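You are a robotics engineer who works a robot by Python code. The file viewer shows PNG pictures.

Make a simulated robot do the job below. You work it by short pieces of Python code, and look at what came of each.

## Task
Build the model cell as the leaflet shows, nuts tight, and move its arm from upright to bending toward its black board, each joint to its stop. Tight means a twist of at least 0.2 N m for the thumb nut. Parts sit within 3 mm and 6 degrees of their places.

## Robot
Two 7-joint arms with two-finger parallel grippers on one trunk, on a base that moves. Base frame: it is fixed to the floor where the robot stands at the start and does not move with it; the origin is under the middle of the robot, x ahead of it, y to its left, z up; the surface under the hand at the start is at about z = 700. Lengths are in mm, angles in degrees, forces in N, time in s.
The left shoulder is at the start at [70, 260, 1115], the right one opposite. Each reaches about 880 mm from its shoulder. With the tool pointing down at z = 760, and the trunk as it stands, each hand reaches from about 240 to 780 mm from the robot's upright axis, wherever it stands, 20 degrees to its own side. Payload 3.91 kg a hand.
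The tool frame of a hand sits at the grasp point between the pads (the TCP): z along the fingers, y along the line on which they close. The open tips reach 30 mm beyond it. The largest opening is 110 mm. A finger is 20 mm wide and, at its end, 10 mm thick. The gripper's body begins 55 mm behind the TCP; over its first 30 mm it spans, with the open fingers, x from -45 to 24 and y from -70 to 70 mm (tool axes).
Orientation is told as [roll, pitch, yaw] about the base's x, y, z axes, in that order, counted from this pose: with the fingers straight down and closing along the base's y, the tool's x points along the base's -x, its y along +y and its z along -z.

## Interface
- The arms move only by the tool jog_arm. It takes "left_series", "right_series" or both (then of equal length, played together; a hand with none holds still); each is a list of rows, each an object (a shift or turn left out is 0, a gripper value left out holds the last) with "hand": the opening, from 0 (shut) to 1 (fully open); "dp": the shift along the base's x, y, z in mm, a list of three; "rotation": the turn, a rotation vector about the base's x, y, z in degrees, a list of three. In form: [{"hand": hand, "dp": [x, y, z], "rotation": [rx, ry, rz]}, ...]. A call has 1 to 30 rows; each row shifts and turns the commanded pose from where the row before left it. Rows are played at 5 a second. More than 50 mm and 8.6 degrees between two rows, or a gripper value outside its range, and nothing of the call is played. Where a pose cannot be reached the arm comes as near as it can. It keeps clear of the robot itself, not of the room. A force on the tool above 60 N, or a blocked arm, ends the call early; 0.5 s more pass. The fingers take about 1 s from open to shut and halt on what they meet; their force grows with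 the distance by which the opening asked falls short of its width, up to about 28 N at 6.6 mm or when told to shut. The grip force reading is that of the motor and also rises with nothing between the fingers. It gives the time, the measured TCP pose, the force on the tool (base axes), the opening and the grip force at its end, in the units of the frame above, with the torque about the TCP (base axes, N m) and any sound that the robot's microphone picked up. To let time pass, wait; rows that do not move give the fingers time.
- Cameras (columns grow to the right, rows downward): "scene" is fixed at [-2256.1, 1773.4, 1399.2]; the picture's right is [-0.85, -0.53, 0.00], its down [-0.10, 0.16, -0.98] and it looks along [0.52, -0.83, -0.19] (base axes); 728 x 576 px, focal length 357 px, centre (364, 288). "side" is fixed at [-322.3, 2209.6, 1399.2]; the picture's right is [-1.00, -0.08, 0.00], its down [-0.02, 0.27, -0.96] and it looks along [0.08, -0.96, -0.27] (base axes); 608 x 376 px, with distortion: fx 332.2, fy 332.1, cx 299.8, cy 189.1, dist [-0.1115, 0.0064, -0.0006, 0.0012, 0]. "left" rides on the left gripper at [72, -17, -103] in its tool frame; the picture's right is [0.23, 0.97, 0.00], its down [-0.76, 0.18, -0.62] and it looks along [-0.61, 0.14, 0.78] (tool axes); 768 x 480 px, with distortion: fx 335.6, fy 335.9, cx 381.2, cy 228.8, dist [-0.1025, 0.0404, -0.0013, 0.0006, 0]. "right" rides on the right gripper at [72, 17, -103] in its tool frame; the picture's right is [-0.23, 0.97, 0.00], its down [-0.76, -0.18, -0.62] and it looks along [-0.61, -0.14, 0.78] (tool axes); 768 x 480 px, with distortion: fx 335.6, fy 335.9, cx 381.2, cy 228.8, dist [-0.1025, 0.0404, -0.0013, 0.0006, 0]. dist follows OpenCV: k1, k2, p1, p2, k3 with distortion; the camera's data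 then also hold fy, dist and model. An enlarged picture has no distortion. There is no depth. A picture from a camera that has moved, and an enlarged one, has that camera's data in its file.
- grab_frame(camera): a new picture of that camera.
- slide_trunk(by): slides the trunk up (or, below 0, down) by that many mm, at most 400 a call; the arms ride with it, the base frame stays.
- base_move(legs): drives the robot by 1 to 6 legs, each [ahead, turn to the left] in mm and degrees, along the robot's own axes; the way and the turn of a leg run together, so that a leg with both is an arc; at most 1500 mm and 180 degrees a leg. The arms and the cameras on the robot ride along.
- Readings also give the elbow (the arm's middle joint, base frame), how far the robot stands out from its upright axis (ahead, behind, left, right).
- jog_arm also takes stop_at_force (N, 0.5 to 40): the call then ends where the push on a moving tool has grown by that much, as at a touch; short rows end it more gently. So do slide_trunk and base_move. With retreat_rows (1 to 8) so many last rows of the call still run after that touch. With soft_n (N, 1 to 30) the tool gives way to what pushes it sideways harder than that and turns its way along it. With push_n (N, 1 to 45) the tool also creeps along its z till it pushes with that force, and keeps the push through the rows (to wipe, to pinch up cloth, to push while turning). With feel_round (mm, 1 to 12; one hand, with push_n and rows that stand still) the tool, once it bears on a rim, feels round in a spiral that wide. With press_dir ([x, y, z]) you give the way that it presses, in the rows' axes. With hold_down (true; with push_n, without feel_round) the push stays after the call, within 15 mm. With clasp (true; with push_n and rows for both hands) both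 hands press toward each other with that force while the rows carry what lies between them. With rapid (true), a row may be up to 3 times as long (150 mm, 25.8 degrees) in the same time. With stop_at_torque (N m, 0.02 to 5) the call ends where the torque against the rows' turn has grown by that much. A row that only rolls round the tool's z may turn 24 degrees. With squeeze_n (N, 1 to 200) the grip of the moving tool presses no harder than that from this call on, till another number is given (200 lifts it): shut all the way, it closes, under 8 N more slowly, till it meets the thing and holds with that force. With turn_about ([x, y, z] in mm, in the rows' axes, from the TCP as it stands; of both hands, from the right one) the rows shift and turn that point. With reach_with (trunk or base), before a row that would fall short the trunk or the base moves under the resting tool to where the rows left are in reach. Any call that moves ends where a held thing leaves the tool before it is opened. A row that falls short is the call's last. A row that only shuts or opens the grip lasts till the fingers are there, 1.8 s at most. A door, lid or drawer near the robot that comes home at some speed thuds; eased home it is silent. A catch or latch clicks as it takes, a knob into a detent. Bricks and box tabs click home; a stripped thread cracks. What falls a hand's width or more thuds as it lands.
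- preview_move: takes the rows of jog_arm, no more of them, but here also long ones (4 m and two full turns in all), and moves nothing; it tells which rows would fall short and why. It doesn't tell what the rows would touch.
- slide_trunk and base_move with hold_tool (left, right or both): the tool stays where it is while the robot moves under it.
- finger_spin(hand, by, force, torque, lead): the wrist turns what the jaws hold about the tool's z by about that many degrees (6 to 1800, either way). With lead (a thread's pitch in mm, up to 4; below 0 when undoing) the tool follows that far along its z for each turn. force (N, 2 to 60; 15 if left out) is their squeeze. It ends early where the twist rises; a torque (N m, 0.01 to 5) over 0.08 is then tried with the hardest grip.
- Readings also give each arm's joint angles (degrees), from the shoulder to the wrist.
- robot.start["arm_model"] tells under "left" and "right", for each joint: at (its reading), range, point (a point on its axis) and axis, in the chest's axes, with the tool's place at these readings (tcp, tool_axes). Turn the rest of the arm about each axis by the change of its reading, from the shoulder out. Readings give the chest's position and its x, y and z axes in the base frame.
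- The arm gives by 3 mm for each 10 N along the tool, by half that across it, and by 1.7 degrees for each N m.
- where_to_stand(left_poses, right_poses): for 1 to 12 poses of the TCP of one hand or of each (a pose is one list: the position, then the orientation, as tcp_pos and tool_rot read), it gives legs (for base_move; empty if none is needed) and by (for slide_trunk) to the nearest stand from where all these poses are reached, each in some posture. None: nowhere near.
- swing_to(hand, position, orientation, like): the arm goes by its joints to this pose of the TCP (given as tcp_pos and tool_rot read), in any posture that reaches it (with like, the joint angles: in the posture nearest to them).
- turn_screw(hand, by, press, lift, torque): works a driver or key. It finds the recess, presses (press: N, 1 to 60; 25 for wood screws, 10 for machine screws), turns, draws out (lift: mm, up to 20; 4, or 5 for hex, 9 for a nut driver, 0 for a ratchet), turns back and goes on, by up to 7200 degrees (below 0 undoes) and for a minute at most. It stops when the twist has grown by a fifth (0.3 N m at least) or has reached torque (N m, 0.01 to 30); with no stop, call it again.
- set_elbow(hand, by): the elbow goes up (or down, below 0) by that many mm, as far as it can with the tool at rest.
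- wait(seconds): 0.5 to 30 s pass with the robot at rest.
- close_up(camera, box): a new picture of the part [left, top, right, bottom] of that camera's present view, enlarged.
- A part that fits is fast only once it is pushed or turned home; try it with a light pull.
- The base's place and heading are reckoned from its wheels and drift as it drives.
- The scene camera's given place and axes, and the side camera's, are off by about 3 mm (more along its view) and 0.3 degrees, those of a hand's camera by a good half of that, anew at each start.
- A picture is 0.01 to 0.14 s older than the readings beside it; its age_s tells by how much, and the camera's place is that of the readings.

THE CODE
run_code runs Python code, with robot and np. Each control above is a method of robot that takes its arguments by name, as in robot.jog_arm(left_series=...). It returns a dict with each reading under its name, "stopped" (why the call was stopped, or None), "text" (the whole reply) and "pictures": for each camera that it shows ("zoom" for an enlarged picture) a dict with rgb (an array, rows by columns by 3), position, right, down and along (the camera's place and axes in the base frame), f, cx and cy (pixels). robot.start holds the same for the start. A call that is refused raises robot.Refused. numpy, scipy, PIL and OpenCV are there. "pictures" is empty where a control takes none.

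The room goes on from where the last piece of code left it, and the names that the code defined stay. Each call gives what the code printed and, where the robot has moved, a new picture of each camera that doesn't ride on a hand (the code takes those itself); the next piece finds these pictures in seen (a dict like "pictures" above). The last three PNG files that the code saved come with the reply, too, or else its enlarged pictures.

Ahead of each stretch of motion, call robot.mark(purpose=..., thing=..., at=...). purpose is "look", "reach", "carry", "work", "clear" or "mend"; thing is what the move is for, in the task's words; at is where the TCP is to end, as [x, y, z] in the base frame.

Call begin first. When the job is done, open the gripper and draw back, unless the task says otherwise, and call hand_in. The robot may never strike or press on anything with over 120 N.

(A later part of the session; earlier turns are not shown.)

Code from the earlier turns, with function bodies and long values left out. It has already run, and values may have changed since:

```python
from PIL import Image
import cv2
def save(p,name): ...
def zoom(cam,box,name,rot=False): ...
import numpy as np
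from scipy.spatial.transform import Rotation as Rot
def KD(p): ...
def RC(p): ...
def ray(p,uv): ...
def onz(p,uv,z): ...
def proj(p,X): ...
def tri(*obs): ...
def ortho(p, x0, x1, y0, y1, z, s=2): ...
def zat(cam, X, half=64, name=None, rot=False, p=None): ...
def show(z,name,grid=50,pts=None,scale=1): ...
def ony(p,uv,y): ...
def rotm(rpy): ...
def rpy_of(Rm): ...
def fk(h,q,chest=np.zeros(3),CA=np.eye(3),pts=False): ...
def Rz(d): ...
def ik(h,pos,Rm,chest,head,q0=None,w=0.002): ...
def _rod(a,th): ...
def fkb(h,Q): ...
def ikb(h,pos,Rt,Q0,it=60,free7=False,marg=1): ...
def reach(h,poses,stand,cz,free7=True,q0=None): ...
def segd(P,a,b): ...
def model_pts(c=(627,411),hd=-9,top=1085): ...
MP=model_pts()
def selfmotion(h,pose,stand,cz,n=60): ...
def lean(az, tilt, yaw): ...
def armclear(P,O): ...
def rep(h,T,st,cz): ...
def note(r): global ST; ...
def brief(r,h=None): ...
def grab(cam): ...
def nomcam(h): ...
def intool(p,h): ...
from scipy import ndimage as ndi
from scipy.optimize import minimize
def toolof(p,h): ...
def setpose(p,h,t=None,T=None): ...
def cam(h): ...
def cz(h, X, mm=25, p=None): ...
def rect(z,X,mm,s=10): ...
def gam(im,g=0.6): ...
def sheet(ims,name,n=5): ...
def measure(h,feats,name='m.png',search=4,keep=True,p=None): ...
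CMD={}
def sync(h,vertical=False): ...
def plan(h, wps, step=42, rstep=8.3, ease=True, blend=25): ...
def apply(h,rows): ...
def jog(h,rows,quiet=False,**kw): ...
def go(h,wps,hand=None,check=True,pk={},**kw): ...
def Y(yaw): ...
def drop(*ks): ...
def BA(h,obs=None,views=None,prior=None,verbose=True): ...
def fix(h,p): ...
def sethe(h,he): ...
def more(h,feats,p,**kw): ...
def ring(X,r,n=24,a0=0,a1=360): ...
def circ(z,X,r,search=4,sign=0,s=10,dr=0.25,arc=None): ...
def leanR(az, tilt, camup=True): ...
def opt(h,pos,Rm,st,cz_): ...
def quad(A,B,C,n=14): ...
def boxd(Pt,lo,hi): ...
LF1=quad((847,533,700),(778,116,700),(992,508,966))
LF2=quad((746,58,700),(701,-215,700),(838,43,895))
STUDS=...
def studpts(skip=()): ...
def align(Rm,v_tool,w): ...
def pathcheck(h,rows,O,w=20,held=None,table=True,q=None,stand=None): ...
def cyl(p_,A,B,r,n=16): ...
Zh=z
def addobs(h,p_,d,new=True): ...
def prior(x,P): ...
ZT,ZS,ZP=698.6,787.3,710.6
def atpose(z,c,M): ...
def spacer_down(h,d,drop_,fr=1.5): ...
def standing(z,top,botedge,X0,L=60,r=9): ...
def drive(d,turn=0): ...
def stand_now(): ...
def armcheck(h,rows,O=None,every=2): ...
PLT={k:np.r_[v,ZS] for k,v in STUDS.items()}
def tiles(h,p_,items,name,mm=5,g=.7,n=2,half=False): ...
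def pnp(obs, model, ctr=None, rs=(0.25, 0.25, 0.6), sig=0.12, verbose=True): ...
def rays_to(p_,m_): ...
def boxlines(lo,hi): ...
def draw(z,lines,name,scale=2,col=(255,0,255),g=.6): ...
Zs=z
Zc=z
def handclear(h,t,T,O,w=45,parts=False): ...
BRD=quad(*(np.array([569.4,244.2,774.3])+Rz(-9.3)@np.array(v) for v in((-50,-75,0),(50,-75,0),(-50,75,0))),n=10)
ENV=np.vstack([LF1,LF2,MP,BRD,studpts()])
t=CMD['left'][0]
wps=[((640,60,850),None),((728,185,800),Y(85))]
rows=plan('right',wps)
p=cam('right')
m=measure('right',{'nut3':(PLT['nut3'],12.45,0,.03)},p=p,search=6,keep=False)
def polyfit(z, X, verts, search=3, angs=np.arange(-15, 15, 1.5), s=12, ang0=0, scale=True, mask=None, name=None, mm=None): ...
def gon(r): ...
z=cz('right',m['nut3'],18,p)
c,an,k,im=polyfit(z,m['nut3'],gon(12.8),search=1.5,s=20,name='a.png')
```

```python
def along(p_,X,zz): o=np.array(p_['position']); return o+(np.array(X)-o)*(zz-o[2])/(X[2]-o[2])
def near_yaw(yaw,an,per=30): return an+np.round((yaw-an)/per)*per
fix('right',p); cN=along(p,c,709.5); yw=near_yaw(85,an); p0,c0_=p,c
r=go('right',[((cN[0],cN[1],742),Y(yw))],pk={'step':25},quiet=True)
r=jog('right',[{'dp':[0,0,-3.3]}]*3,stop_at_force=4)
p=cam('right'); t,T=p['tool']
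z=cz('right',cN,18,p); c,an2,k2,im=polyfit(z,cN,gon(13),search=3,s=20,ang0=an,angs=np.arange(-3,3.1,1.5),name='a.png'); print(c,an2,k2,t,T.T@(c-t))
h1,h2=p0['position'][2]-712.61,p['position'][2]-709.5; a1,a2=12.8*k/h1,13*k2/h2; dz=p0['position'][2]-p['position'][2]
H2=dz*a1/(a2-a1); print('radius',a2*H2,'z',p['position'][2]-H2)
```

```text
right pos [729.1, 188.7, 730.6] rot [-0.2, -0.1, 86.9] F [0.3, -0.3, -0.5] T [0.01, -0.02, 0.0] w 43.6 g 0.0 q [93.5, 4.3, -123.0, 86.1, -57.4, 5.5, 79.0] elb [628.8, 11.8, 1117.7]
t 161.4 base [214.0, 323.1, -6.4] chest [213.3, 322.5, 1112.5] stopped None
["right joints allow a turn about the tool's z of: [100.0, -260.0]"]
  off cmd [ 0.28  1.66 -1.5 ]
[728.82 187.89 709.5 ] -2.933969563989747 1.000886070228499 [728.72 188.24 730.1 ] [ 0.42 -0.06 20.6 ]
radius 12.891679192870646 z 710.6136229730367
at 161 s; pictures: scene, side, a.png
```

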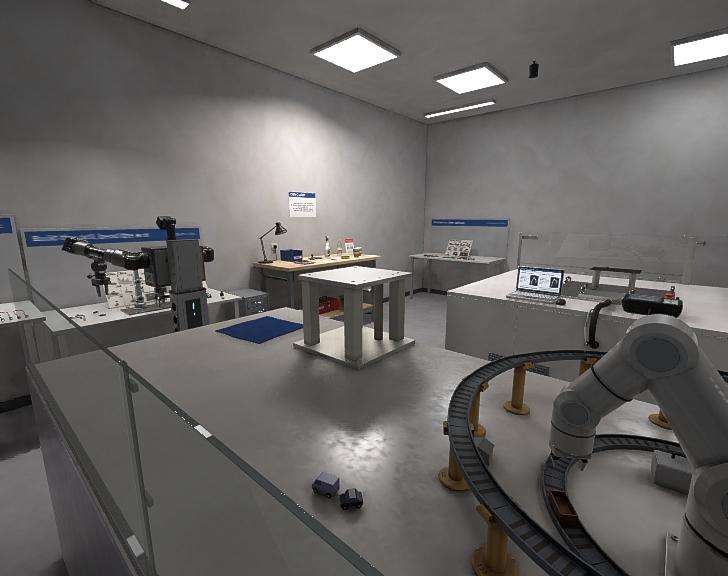

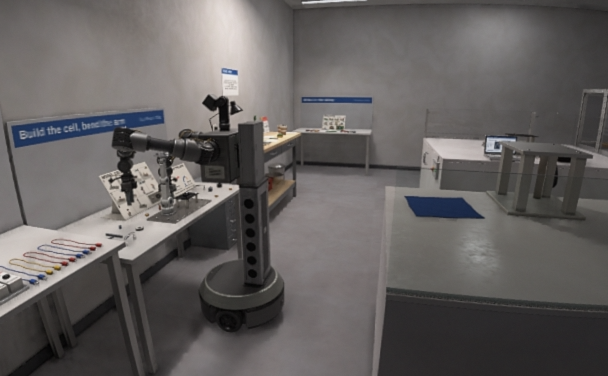

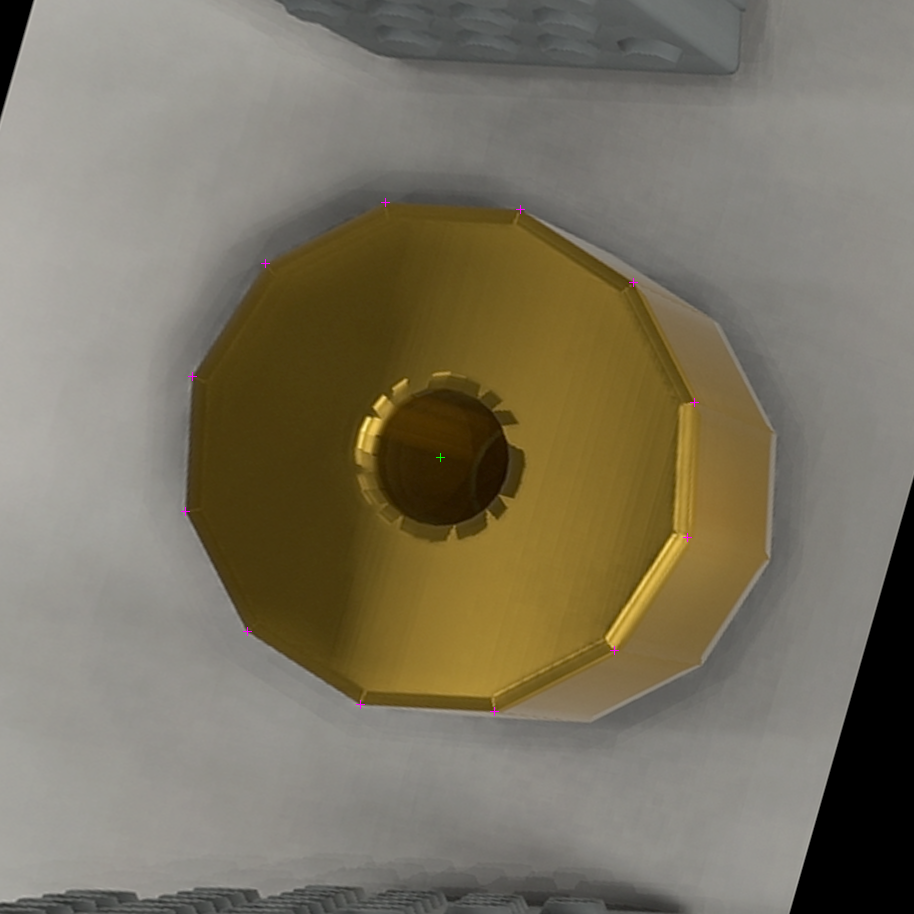

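```python
def nutfit(h,p_,X,an,name='n.png',search=2,angs=np.arange(-3,3.1,1.5)):
    z=cz(h,X,18,p_); c,an,k,im=polyfit(z,X,gon(13),search=search,s=14,ang0=an,angs=angs,name=name)
    o=np.array(p_['position']); c=o+(c-o)/k; return c,an
fix('right',p); d=c-t
r=jog('right',[{'dp':[d[0],d[1],2.5]}],quiet=True)
r=jog('right',[{'hand':0}],squeeze_n=10)
p=cam('right'); t,T=p['tool']; c,an=nutfit('right',p,c,an2); nt=T.T@(c-t); print('nut in tool',nt)
assert 22<r['right_grip_width']<27
fix('right',p)
robot.mark(purpose='carry',thing='thumb nut',at=[595,182,820])
tg=np.r_[STUDS['FR']+[0.3,1],ZS+nt[2]+9.3+16]
wps=[(t+[0,0,95],None),(tg+[25,0,10],Y(120)),(tg,None)]
rows=plan('right',wps); pathcheck('right',rows,ENV,w=25)
r=go('right',wps,squeeze_n=20)
p=cam('right'); t,T=p['tool']; show(p,'a.png',pts=list(PLT.values()))
```

```text
right pos [729.3, 187.3, 733.5] rot [-0.1, 0.0, 86.9] F [-0.6, 0.1, -0.3] T [-0.02, 0.02, 0.0] w 24.1 g 8.0 q [92.8, 4.1, -123.7, 85.3, -56.7, 5.3, 78.7] elb [634.5, 12.0, 1121.7]
t 164.3 base [214.0, 323.1, -6.4] chest [214.2, 322.2, 1123.9] stopped None
["right joints allow a turn about the tool's z of: [100.0, -260.0]"]
  off cmd [ 0.48 -0.59  0.9 ]
nut in tool [-0.63 -0.31 22.89]
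clearance along path [44, 63, 86, 65, 46, 33, 23, 21]
right pos [595.0, 184.5, 836.3] rot [0.0, -0.4, 120.1] F [-0.1, 0.1, -0.7] T [-0.03, 0.0, 0.0] w 23.0 g 17.1 q [107.5, 9.8, -117.4, 124.6, -60.2, 1.3, 74.4] elb [610.6, -23.4, 1218.9]
t 166.4 base [214.0, 323.1, -6.4] chest [214.4, 322.3, 1118.0] stopped None
["right joints allow a turn about the tool's z of: [100.0, -250.0]"]
  off cmd [0.15 2.12 0.81]
at 166 s; pictures: scene, side, n.png, a.png
```

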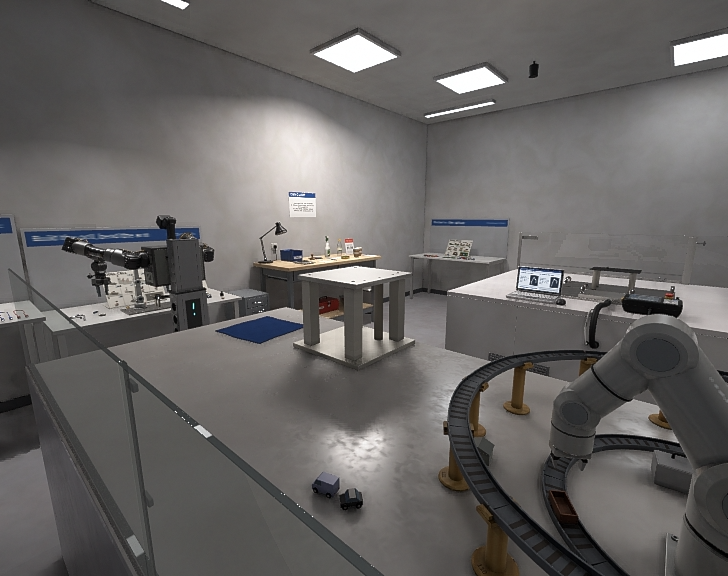

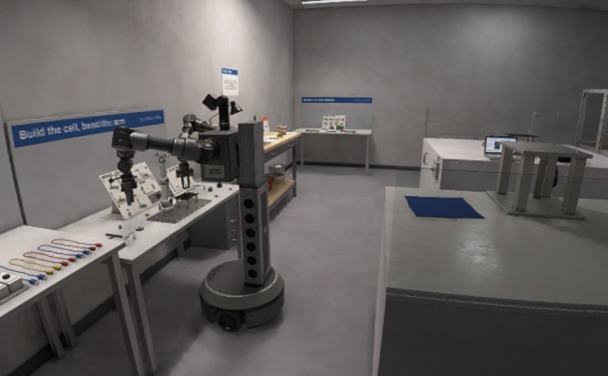

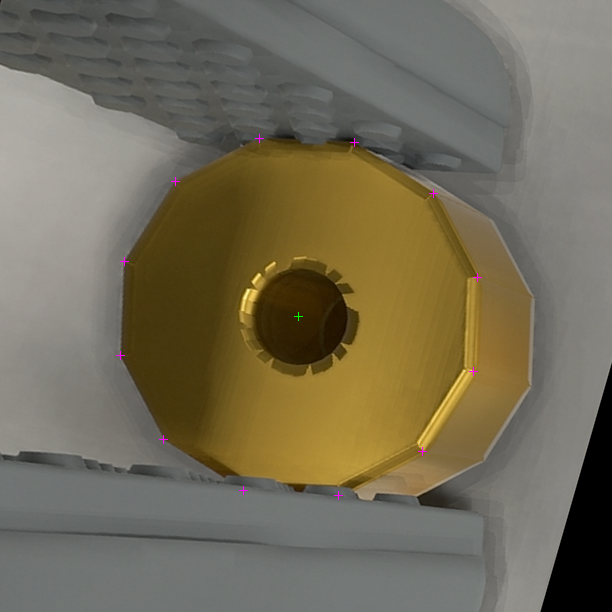

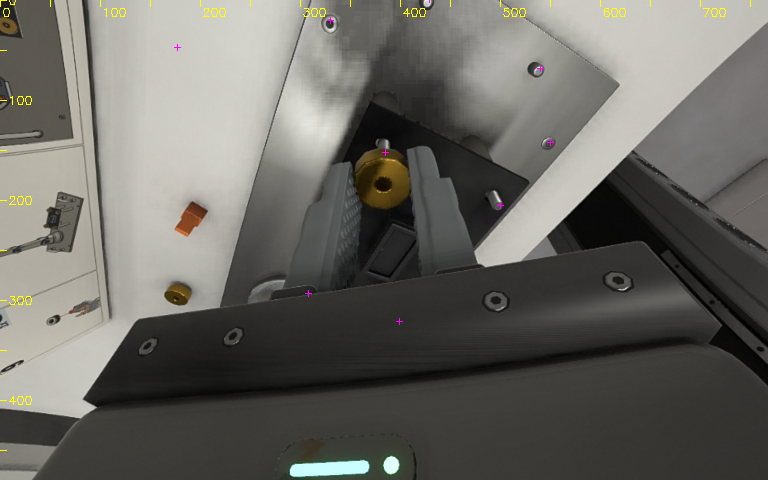

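```python
m=measure('right',{'NR':(PLT['NR'],1.97,0,.06),'sFR':(PLT['sFR'],4.95,0,.04),'sNR':(PLT['sNR'],4.95,0,.04),'pNR':(PLT['pNR'],2.3,0,.15)},p=p,search=3.5,keep=False)
tf,x=pnp(rays_to(p,m),PLT,rs=(.15,.15,.3))
c,an=nutfit('right',p,t+T@nt,rpy_of(T)[2]-120); S_=tf(PLT['FR']); print('nut',c,T.T@(c-t),'stud',S_,'gap',c[2]-9.3-S_[2])
z=cz('right',S_-[0,0,6],10,p); z['rgb']=gam(z['rgb']); show(z,'a.png',pts=np.vstack([ring(S_,2,12),ring(S_-[0,0,13],3,12)]))
```

```text
NR [525.39 194.04 787.3 ] r 1.98
sFR [639.06 146.61 712.18] r 5.09
sNR [471.91 173.34 712.3 ] r 5.15
pNR [510.51 131.97 719.8 ] r 2.27
shift [-0.2   1.75 -0.5 ] turn [ 0.02 -0.07  0.11] res {'NR': np.float64(0.06), 'sFR': np.float64(0.09), 'sNR': np.float64(0.15), 'pNR': np.float64(0.33)}
nut [594.79 184.28 813.01] [-0.5  -0.28 22.82] stud [594.24 183.23 786.88] gap 16.831698791258304
at 166 s; pictures: m.png, n.png, a.png
```

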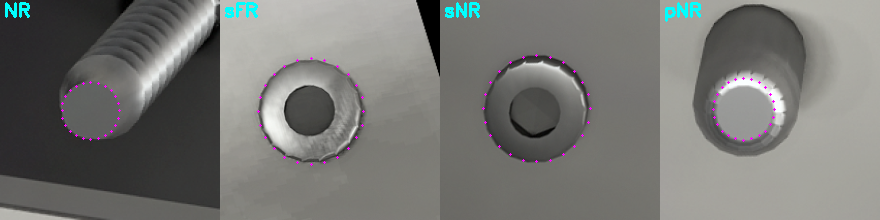

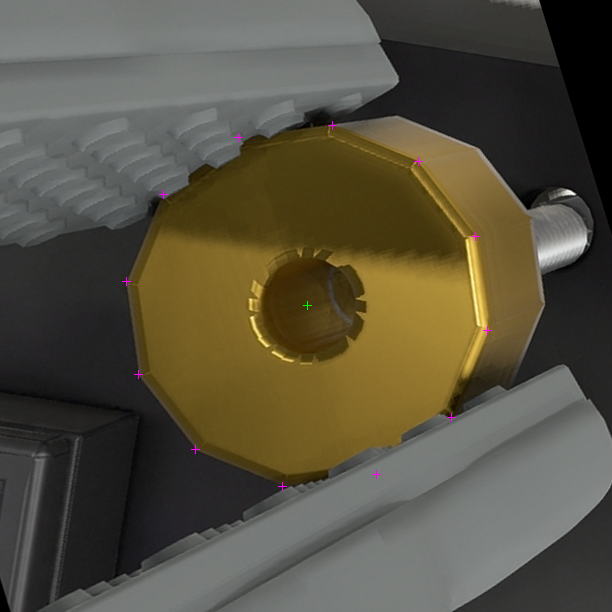

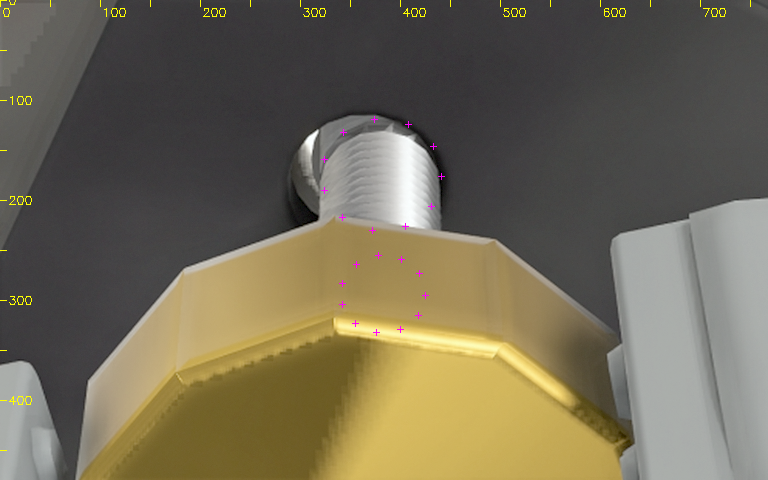

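```python
fix('right',p); z0=ST['right_tcp_pos'][2]
rows=[{'dp':[-0.4,-1.05,-4],'rotation':[0,0.3,0]},{'dp':[0,0,-5]},{'dp':[0,0,-4]}]+[{'dp':[0,0,-1.5]}]*7
r=jog('right',rows,stop_at_force=3); print('went',z0-r['right_tcp_pos'][2])
def nutcheck(h,stud,feats,nt,an):
    p=cam(h); t,T=p['tool']
    m=measure(h,feats,p=p,search=3.5,keep=False); tf,x=pnp(rays_to(p,m),PLT,rs=(.15,.15,.3))
    c,an=nutfit(h,p,t+T@nt,an); S_=tf(PLT[stud]); print('nut',c,'in tool',T.T@(c-t),'stud-nut',(S_-c)[:2],'tip above nut underside',S_[2]-(c[2]-9.3),'rpy',rpy_of(T))
    return p,c,S_
FE={'NR':(PLT['NR']+[0,1.5,0],1.97,0,.06),'sFR':(PLT['sFR']+[0,1.5,0],4.95,0,.04),'sNR':(PLT['sNR']+[0,1.5,0],4.95,0,.04)}
p,c,S_=nutcheck('right','FR',FE,nt,0)
```

```text
right pos [596.1, 181.4, 820.4] rot [0.0, -0.4, 120.0] F [0.4, 0.0, 0.2] T [-0.02, 0.02, 0.01] w 23.0 g 16.4 q [105.5, 9.8, -118.3, 123.7, -60.1, -0.6, 73.4] elb [615.0, -23.7, 1201.3]
t 168.2 base [214.0, 323.1, -6.4] chest [214.3, 322.1, 1117.7] stopped stopped in row 7 (right hand): the force on the tool changed by as much as was asked; the commanded pose now lies on the row's line, as far along as the tool got
["right joints allow a turn about the tool's z of: [100.0, -240.0]", "stopped in row 7 (right hand): the force on the tool changed by as much as was asked; the commanded pose now lies on the row's line, as far along as the tool got"]
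  off cmd [ 1.62 -1.12  8.07]
went 15.899999999999977
NR [524.81 193.85 787.3 ] r 1.96
sFR [638.01 146.51 712.18] r 5.09
sNR [471.32 173.34 712.3 ] r 5.15
shift [-1.13  1.75 -0.88] turn [-0.01 -0.05  0.1 ] res {'NR': np.float64(0.02), 'sFR': np.float64(0.01), 'sNR': np.float64(0.03)}
nut [594.4  182.11 797.79] in tool [-0.44 -0.26 22.73] stud-nut [-1.05  1.11] tip above nut underside -2.0314233764692062 rpy [  0.06  -0.42 120.07]
at 168 s; pictures: scene, side, m.png, n.png
```

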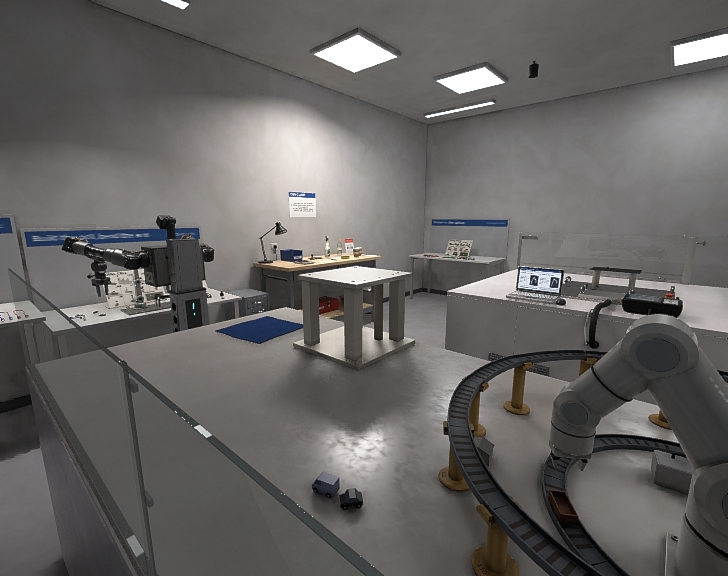

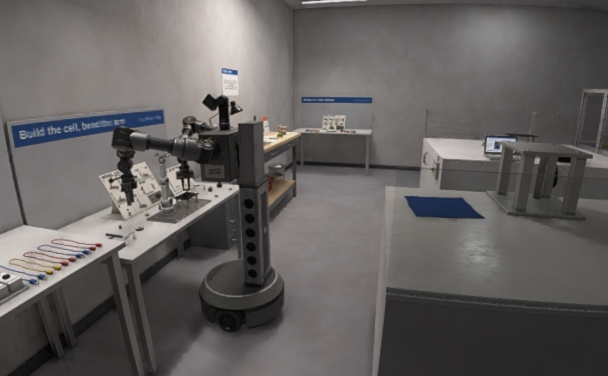

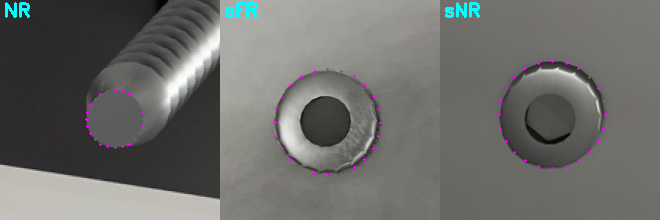

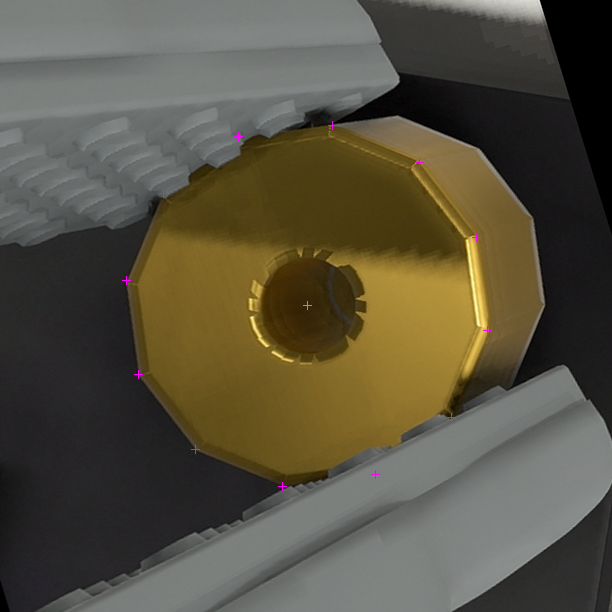

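```python
z0=ST['right_tcp_pos'][2]
r=jog('right',[{}]*3,push_n=4,feel_round=1.8); sync('right'); print('went',z0-r['right_tcp_pos'][2])
p,c,S_=nutcheck('right','FR',FE,nt,0)
```

```text
right pos [595.0, 182.1, 813.0] rot [0.4, -0.5, 119.9] F [-0.4, 0.8, 1.1] T [-0.05, -0.05, 0.0] w 23.0 g 16.4 q [104.2, 9.5, -118.4, 122.9, -60.2, -1.0, 73.0] elb [617.4, -20.7, 1198.2]
t 173.7 base [214.0, 323.1, -6.4] chest [214.2, 322.1, 1117.7] stopped stopped in row 3 (right hand): it sank and bears again, or is held from two sides; the commanded pose is now the measured one
["right joints allow a turn about the tool's z of: [100.0, -240.0]", 'the right tool went since the first touch: [-1.0, 1.9, -7.9]', 'stopped in row 3 (right hand): it sank and bears again, or is held from two sides; the commanded pose is now the measured one']
  off cmd [-1.1  0.7 -7.4]
went 7.399999999999977
NR [524.55 192.08 787.3 ] r 1.96
sFR [638.07 144.37 712.18] r 4.92
sNR [471.16 171.42 712.3 ] r 5.16
shift [-1.1  -0.34 -0.46] turn [-0.04 -0.09  0.03] res {'NR': np.float64(0.05), 'sFR': np.float64(0.02), 'sNR': np.float64(0.06)}
nut [593.14 182.23 790.21] in tool [-0.59 -0.23 22.85] stud-nut [ 0.22 -1.13] tip above nut underside 6.004820543485721 rpy [  0.44  -0.69 120.03]
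at 174 s; pictures: scene, side, m.png, n.png
```

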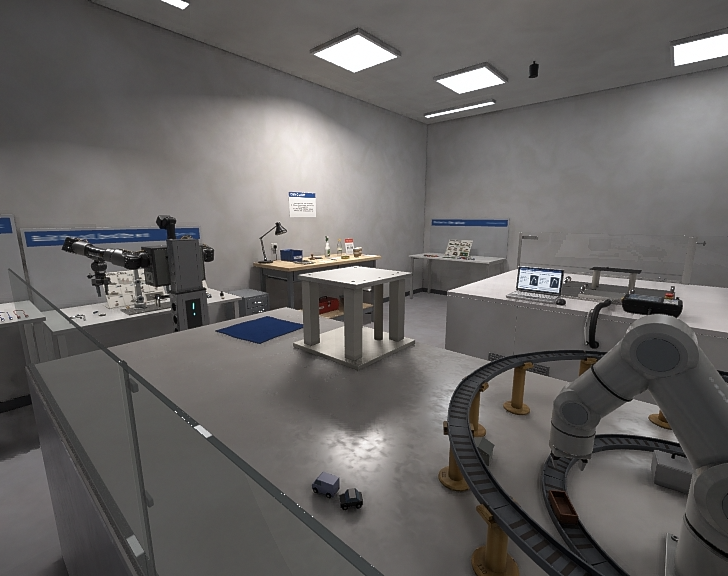

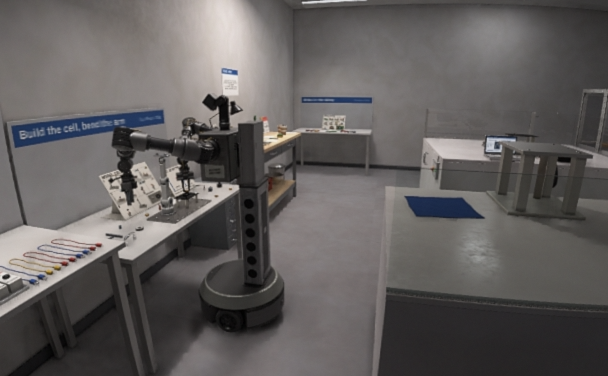

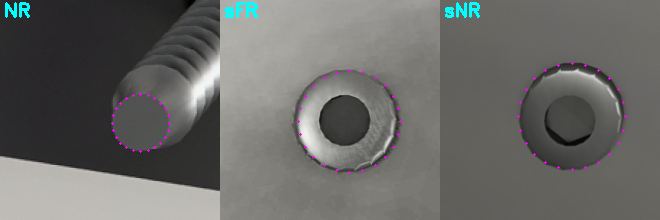

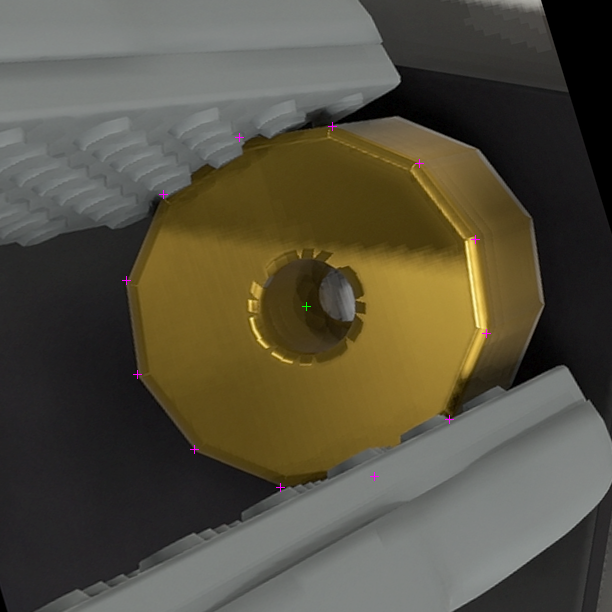

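```python
robot.mark(purpose='work',thing='thumb nut',at=[595,182,806])
r=robot.finger_spin(hand='right',by=400,force=12,torque=0.3,lead=1.0); brief(r,'right'); sync('right')
p,c,S_=nutcheck('right','FR',{k:FE[k] for k in('sFR','NR','sNR')},nt,0)
show(p,'a.png')
```

```text
right pos [595.0, 182.8, 813.3] rot [0.8, -0.7, 80.1] F [0.3, -0.8, 0.0] T [-0.01, 0.0, 0.03] w 36.3 g 0.0 q [88.9, 14.7, -96.8, 122.1, -83.6, -4.2, 110.8] elb [615.8, -52.8, 1107.5]
t 199.3 base [214.0, 323.1, -6.4] chest [213.9, 322.1, 1116.2] stopped None
['fingers rolled: 400.0', 'strokes: 3']
sFR [640.03 146.4  712.18] r 4.76
NR [525.41 194.36 787.3 ] r 1.98
sNR [471.96 173.16 712.3 ] r 5.13
shift [0.42 1.23 0.74] turn [-0.03 -0.1   0.17] res {'sFR': np.float64(0.01), 'NR': np.float64(0.05), 'sNR': np.float64(0.05)}
nut [595.09 183.51 790.71] in tool [-0.8  -0.04 22.94] stud-nut [-0.25 -0.72] tip above nut underside 6.705524871175157 rpy [ 0.7  -0.73 80.06]
at 199 s; pictures: scene, side, m.png, n.png, a.png
```

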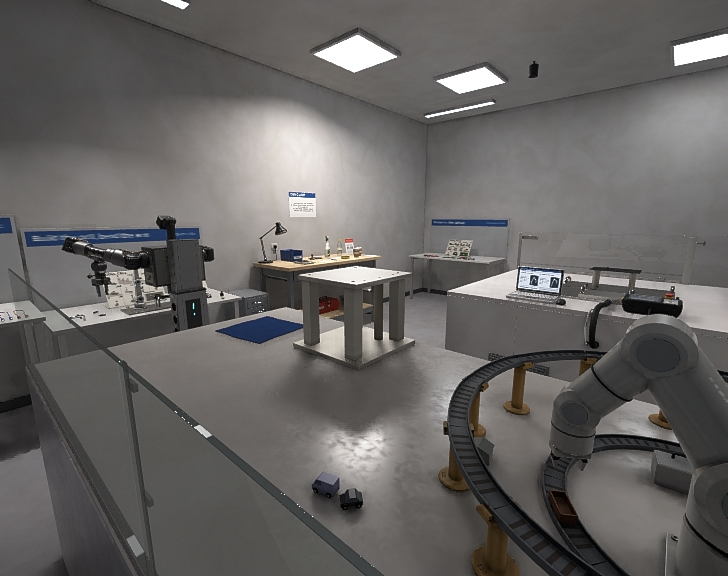

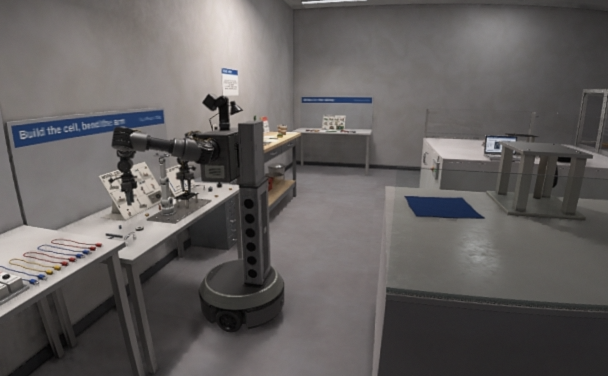

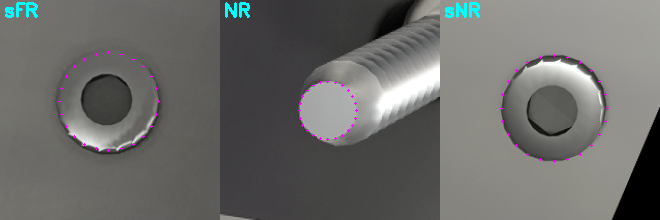

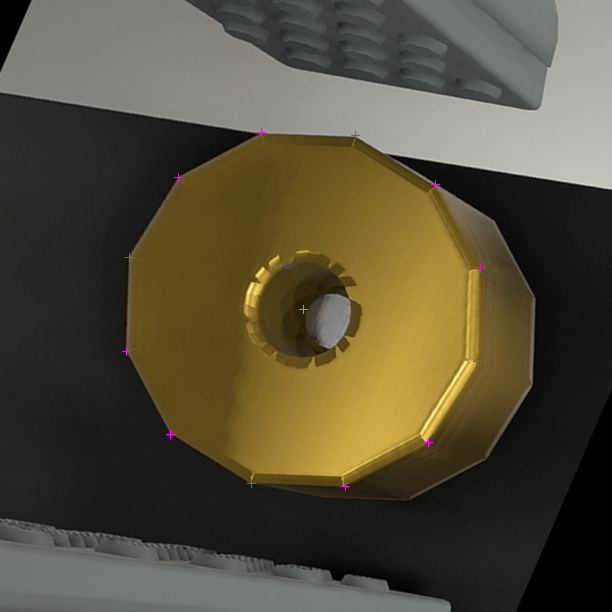

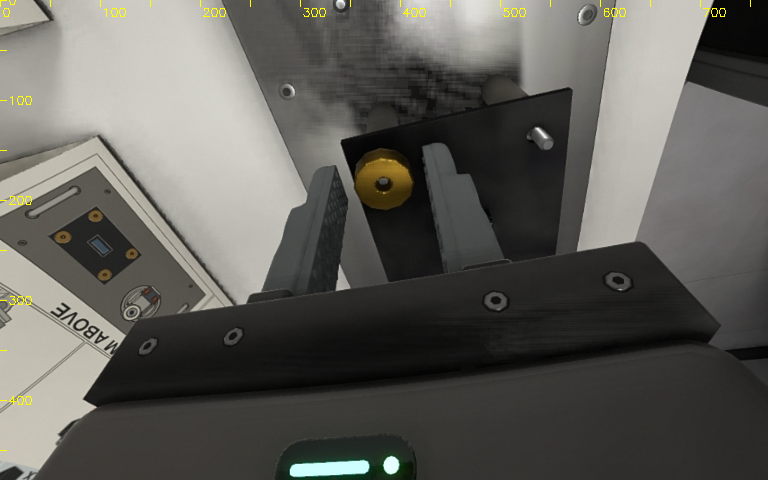

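```python
def square(h,p_,c,zt=22.6,yaw=None):
    # upright, on the nut's axis
    t,T=p_['tool']; Tm=Rot.from_matrix([T,rotm(ST[h+'_tool_rot'])]).mean().as_matrix(); CMD[h]=[t.copy(),Tm]
    tg=np.array([c[0],c[1],c[2]+zt]); Rt=Y(rpy_of(Tm)[2] if yaw is None else yaw)
    return jog(h,plan(h,[(tg,Rt)]),quiet=True)
square('right',p,c+[-.1,-.3,0])
r=robot.finger_spin(hand='right',by=1800,force=12,torque=0.3,lead=1.0); brief(r,'right'); sync('right')
p,c,S_=nutcheck('right','FR',{k:FE[k] for k in('sFR','NR','sNR')},nt,0)
```

```text
right pos [594.0, 183.7, 808.2] rot [0.5, -0.3, 40.0] F [-0.2, 0.0, -0.3] T [-0.02, 0.0, 0.0] w 36.8 g 0.1 q [86.9, 14.4, -97.6, 121.3, -83.8, -7.0, 150.3] elb [616.4, -48.0, 1099.5]
t 268.2 base [214.0, 323.1, -6.4] chest [213.6, 322.1, 1125.5] stopped None
['fingers rolled: 1120.0', 'strokes: 7']
sFR [637.89 144.33 712.18] r 4.88
NR [524.12 192.08 787.3 ] r 1.99
shift [-1.27 -0.49 -0.07] turn [ 0.01 -0.01  0.06] res {'sFR': np.float64(0.0), 'NR': np.float64(0.01)}
nut [594.13 181.53 786.22] in tool [-1.02 -0.38 21.57] stud-nut [-0.87 -0.63] tip above nut underside 10.313763039942728 rpy [ 0.53 -0.27 39.94]
at 268 s; pictures: scene, side, m.png, n.png
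```

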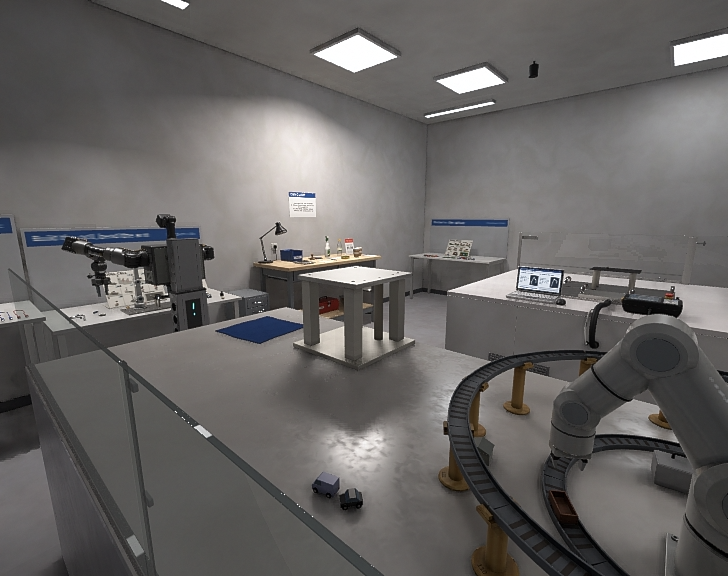

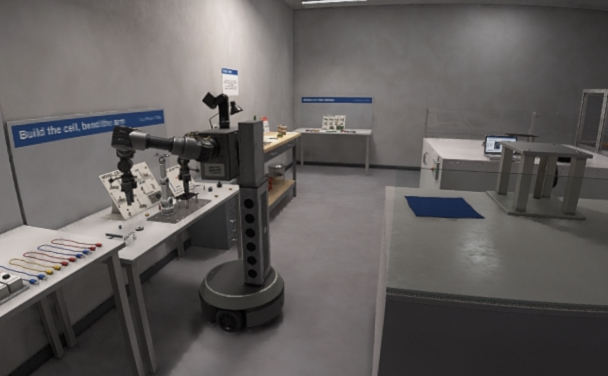

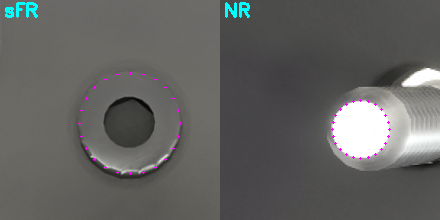

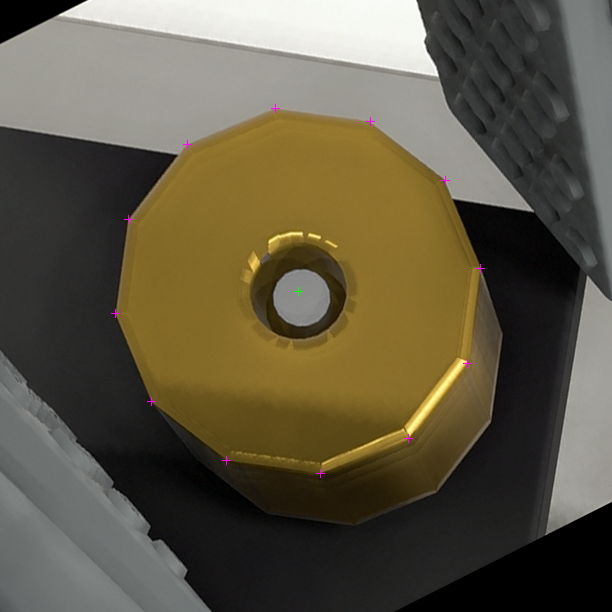

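```python
def spin(h,torque=0.3,force=12,by=1800):
    r=robot.finger_spin(hand=h,by=by,force=force,torque=torque,lead=1.0); brief(r,h); sync(h); return r
r=spin('right')
p,c,S_=nutcheck('right','FR',{k:FE[k] for k in('sFR','NR','sNR')},nt,0)
```

```text
right pos [595.1, 183.4, 805.7] rot [0.1, -0.7, 40.2] F [-0.5, -0.7, 0.0] T [0.01, 0.0, 0.02] w 39.9 g 0.0 q [86.1, 14.2, -97.8, 121.1, -84.0, -8.4, 150.2] elb [618.8, -48.4, 1099.3]
t 328.2 base [214.0, 323.1, -6.4] chest [214.9, 320.7, 1128.8] stopped None
['fingers rolled: 900.0', 'strokes: 6']
sFR [637.65 146.   712.18] r 4.90
NR [523.83 193.78 787.3 ] r 1.99
shift [-1.55  1.18  0.01] turn [ 0.01 -0.01  0.06] res {'sFR': np.float64(0.0), 'NR': np.float64(0.0)}
nut [594.29 183.46 785.68] in tool [-0.8  -0.3  20.29] stud-nut [-1.32 -0.89] tip above nut underside 10.93314766089668 rpy [ 0.11 -0.61 40.06]
at 328 s; pictures: scene, side, m.png, n.png
```

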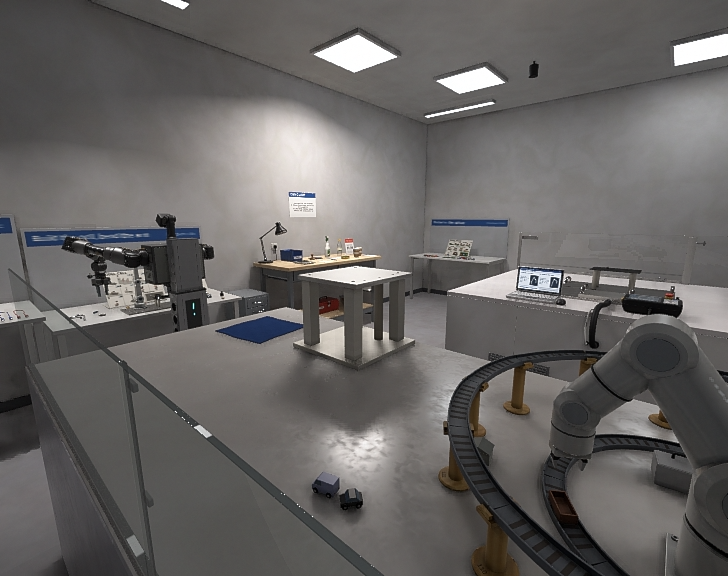

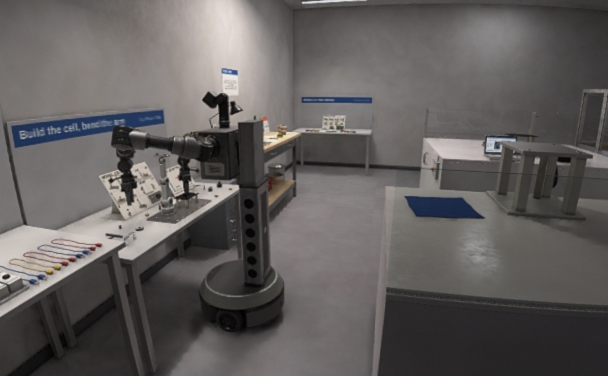

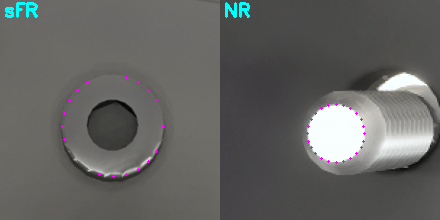

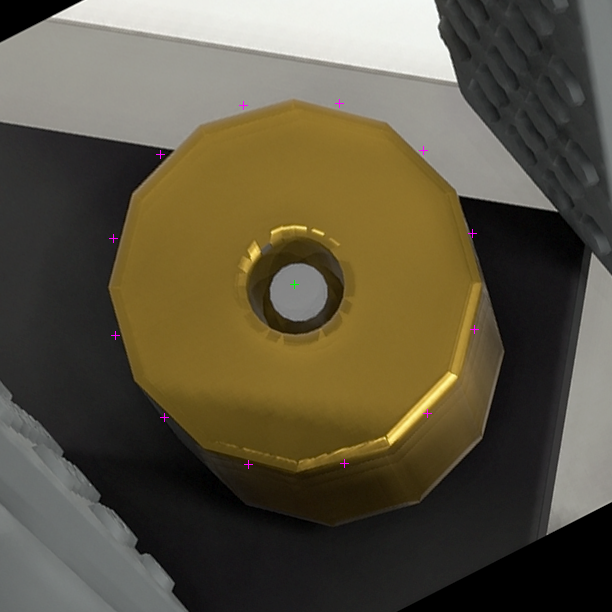

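```python
z=robot.close_up(camera='side',box=[172,188,198,204])['pictures']['zoom']; z['rgb']=gam(z['rgb']); show(z,'a.png',scale=1.5)
z=cz('right',c-[0,0,5],16,p); z['rgb']=gam(z['rgb'],.45); show(z,'b.png',scale=1.5); Zn=z
z=cz('right',(749,440,706),16,p); z['rgb']=gam(z['rgb'],.7); show(z,'c.png')
print(r['text'])
```

```text
time: 328.2
left_tcp_pos: [742.3, 599.8, 860.1]
left_tool_rot: [0.2, -0.1, -164.9]
left_force: [-0.2, -0.5, 0.0]
left_mean force: [-0.11, -0.04, -0.19]
left_ft_torque: [-0.04, 0.01, 0.01]
left_grip_width: 45.9
left_grasp_force: 0.1
left_joint angles: [111.5, 42.9, -126.2, 109.3, -65.0, 8.2, -5.3]
left_elbow: [616.6, 779.3, 1217.8]
right_tcp_pos: [595.1, 183.4, 805.7]
right_tool_rot: [0.1, -0.7, 40.2]
right_force: [-0.5, -0.7, 0.0]
right_mean force: [-0.13, -0.05, 0.2]
right_ft_torque: [0.01, 0.0, 0.02]
right_grip_width: 39.9
right_grasp_force: 0.0
right_joint angles: [86.1, 14.2, -97.8, 121.1, -84.0, -8.4, 150.2]
right_elbow: [618.8, -48.4, 1099.3]
trunk travel left (down, up): [-636.0, 304.0]
robot x, y, heading: [214.0, 323.1, -6.4]
stands out: [583.0, 284.0, 581.0, 391.0]
chest position: [214.9, 320.7, 1128.8]
chest axes: [[0.9937, -0.1117, -0.0002], [0.1117, 0.9937, -0.0001], [0.0002, 0.0001, 1.0]]
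fingers rolled: 900.0
strokes: 6
at 328 s; pictures: a.png, b.png, c.png
```

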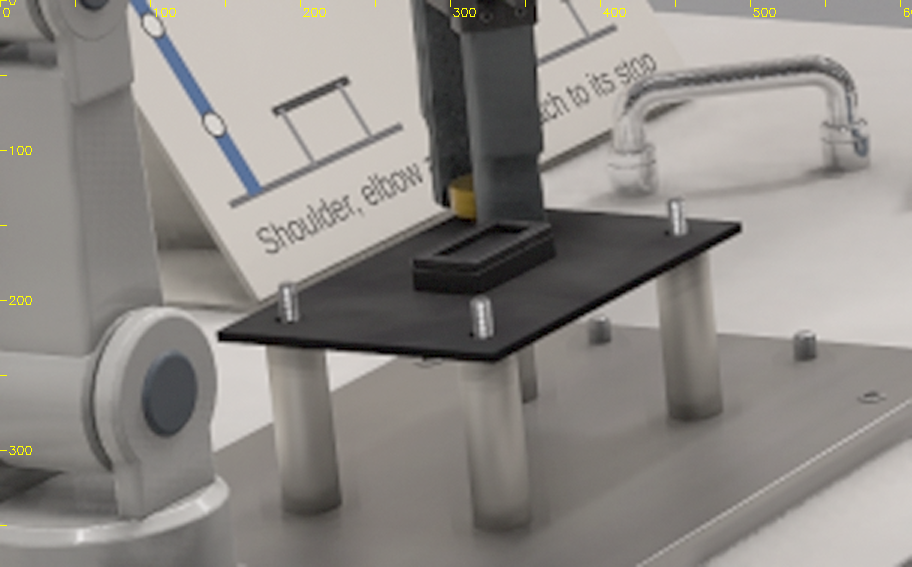

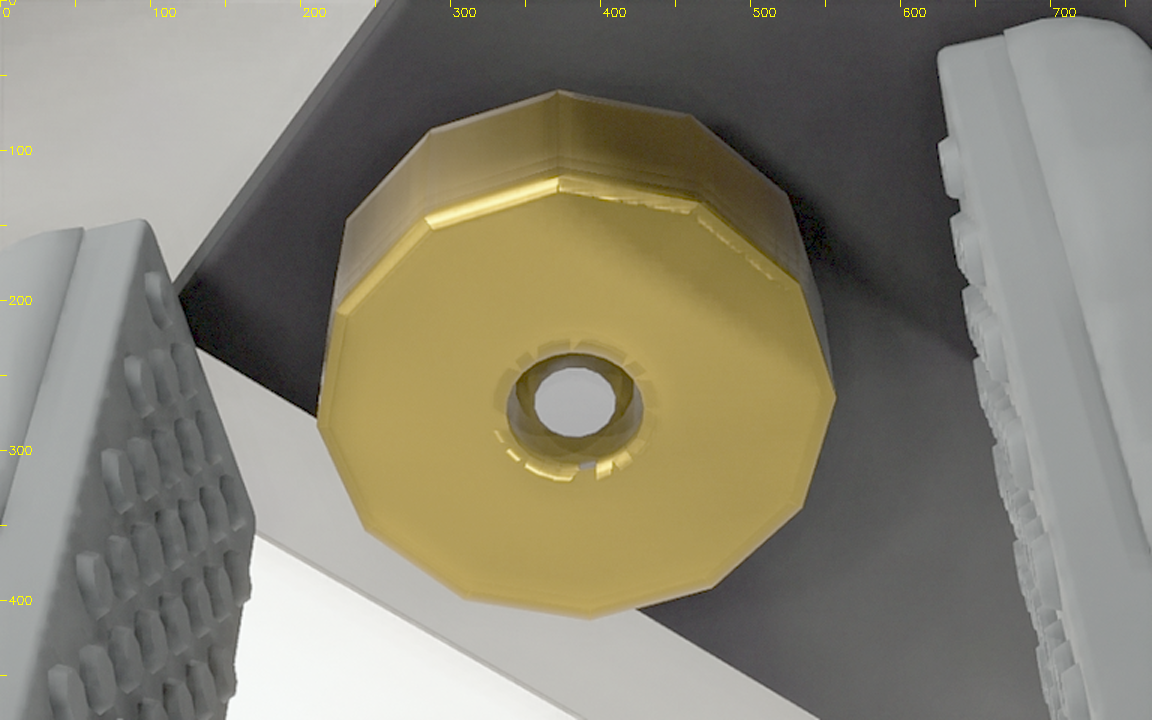

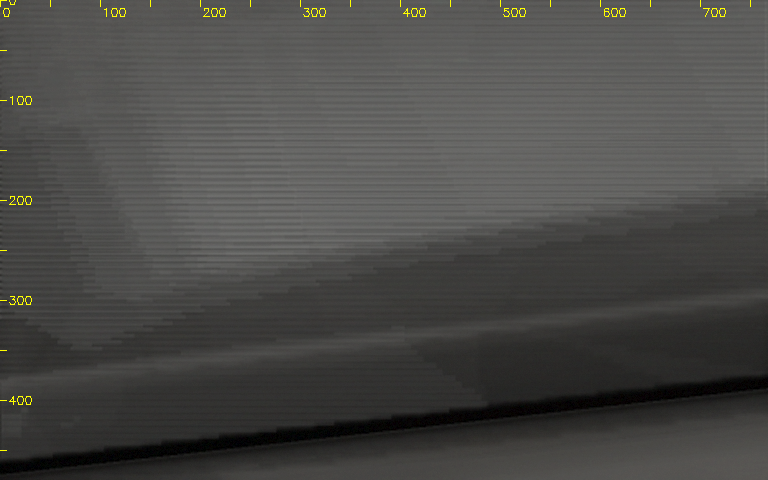

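```python
ps=robot.grab_frame(camera='side')['pictures']['side']; ims=[]
for X in((447,25,705),(749,440,705),(594.5,181.5,780)):
    u,v=proj(ps,X); z=robot.close_up(camera='side',box=[int(u-8),int(v-5),int(u+8),int(v+5)])['pictures']['zoom']; ims.append(gam(z['rgb'],.8))
ims.append(cv2.resize(np.asarray(Zh['rgb'])[60:160,0:160],(608,380),interpolation=cv2.INTER_CUBIC))
sheet(ims,'a.png',2)
pl_=cam('left'); show(pl_,'b.png',pts=[(749,440,710),(680,640,710)])
```

```text
at 328 s; pictures: a.png, b.png
```

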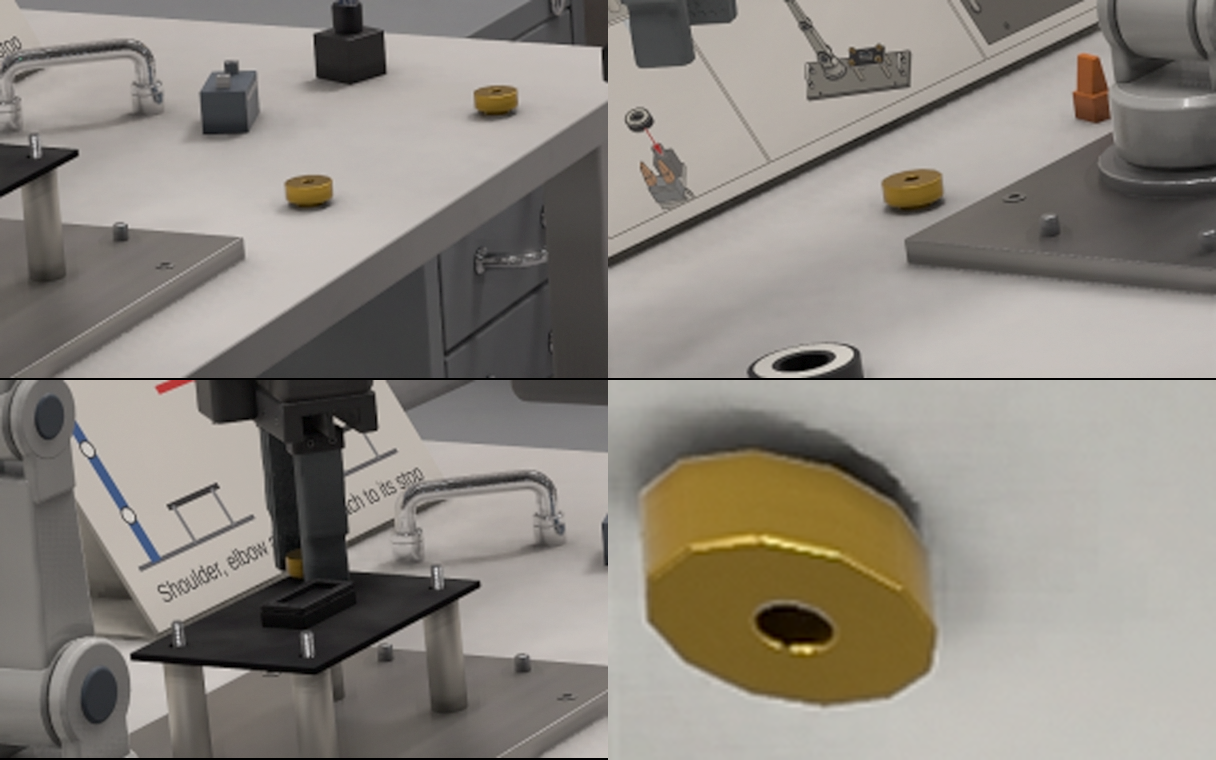

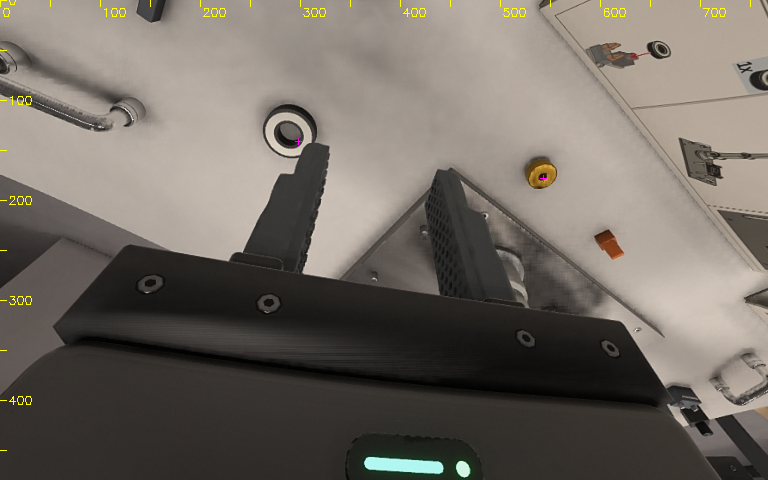

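```python
RN_=12.78
def nutfit(h,p_,X,an,name='n.png',search=2,angs=np.arange(-15,15,1.5)):
    z=cz(h,X,18,p_); c,an,k,im=polyfit(z,X,gon(RN_),search=search,s=14,ang0=an,angs=angs,name=name)
    o=np.array(p_['position']); c=o+(c-o)/k; return c,an
t,T=p['tool']; c,an=nutfit('right',p,t+T@np.array([0.5,0,18.5]),0); print(c,an,T.T@(c-t))
square('right',p,c,zt=20,yaw=near_yaw(90,an))
r=jog('right',[{'hand':0}],squeeze_n=200)
r=jog('right',[{'rotation':[0,0,-1.0]}]*30,stop_at_torque=0.3)
```

```text
[592.68 182.58 788.38] -14.91934240142303 [ 0.97  0.07 17.56]
right pos [594.9, 183.4, 808.4] rot [0.0, -0.1, 74.8] F [1.3, 0.1, 0.0] T [0.04, -0.08, 0.05] w 24.4 g 28.0 q [98.0, 11.1, -112.7, 122.2, -67.9, -4.4, 117.5] elb [620.6, -29.6, 1165.4]
t 330.5 base [214.0, 323.1, -6.4] chest [213.8, 321.9, 1124.4] stopped None
["right joints allow a turn about the tool's z of: [50.0, -290.0]"]
  off cmd [2.22 0.82 0.02]
right pos [594.9, 183.2, 808.3] rot [-0.1, -0.1, 51.4] F [-0.1, -0.7, 0.4] T [0.11, 0.07, 0.03] w 23.0 g 28.5 q [96.9, 11.6, -111.2, 122.2, -69.5, -4.7, 140.7] elb [621.6, -36.4, 1159.0]
t 337.5 base [214.0, 323.1, -6.4] chest [213.6, 321.9, 1124.4] stopped stopped in row 25 (right hand): the torque grew by the amount asked; the commanded pose is now the measured one
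["right joints allow a turn about the tool's z of: [30.0, -310.0]", 'stopped in row 25 (right hand): the torque grew by the amount asked; the commanded pose is now the measured one']
  off cmd [ 2.22  0.62 -0.08]
at 338 s; pictures: scene, side, n.png
```

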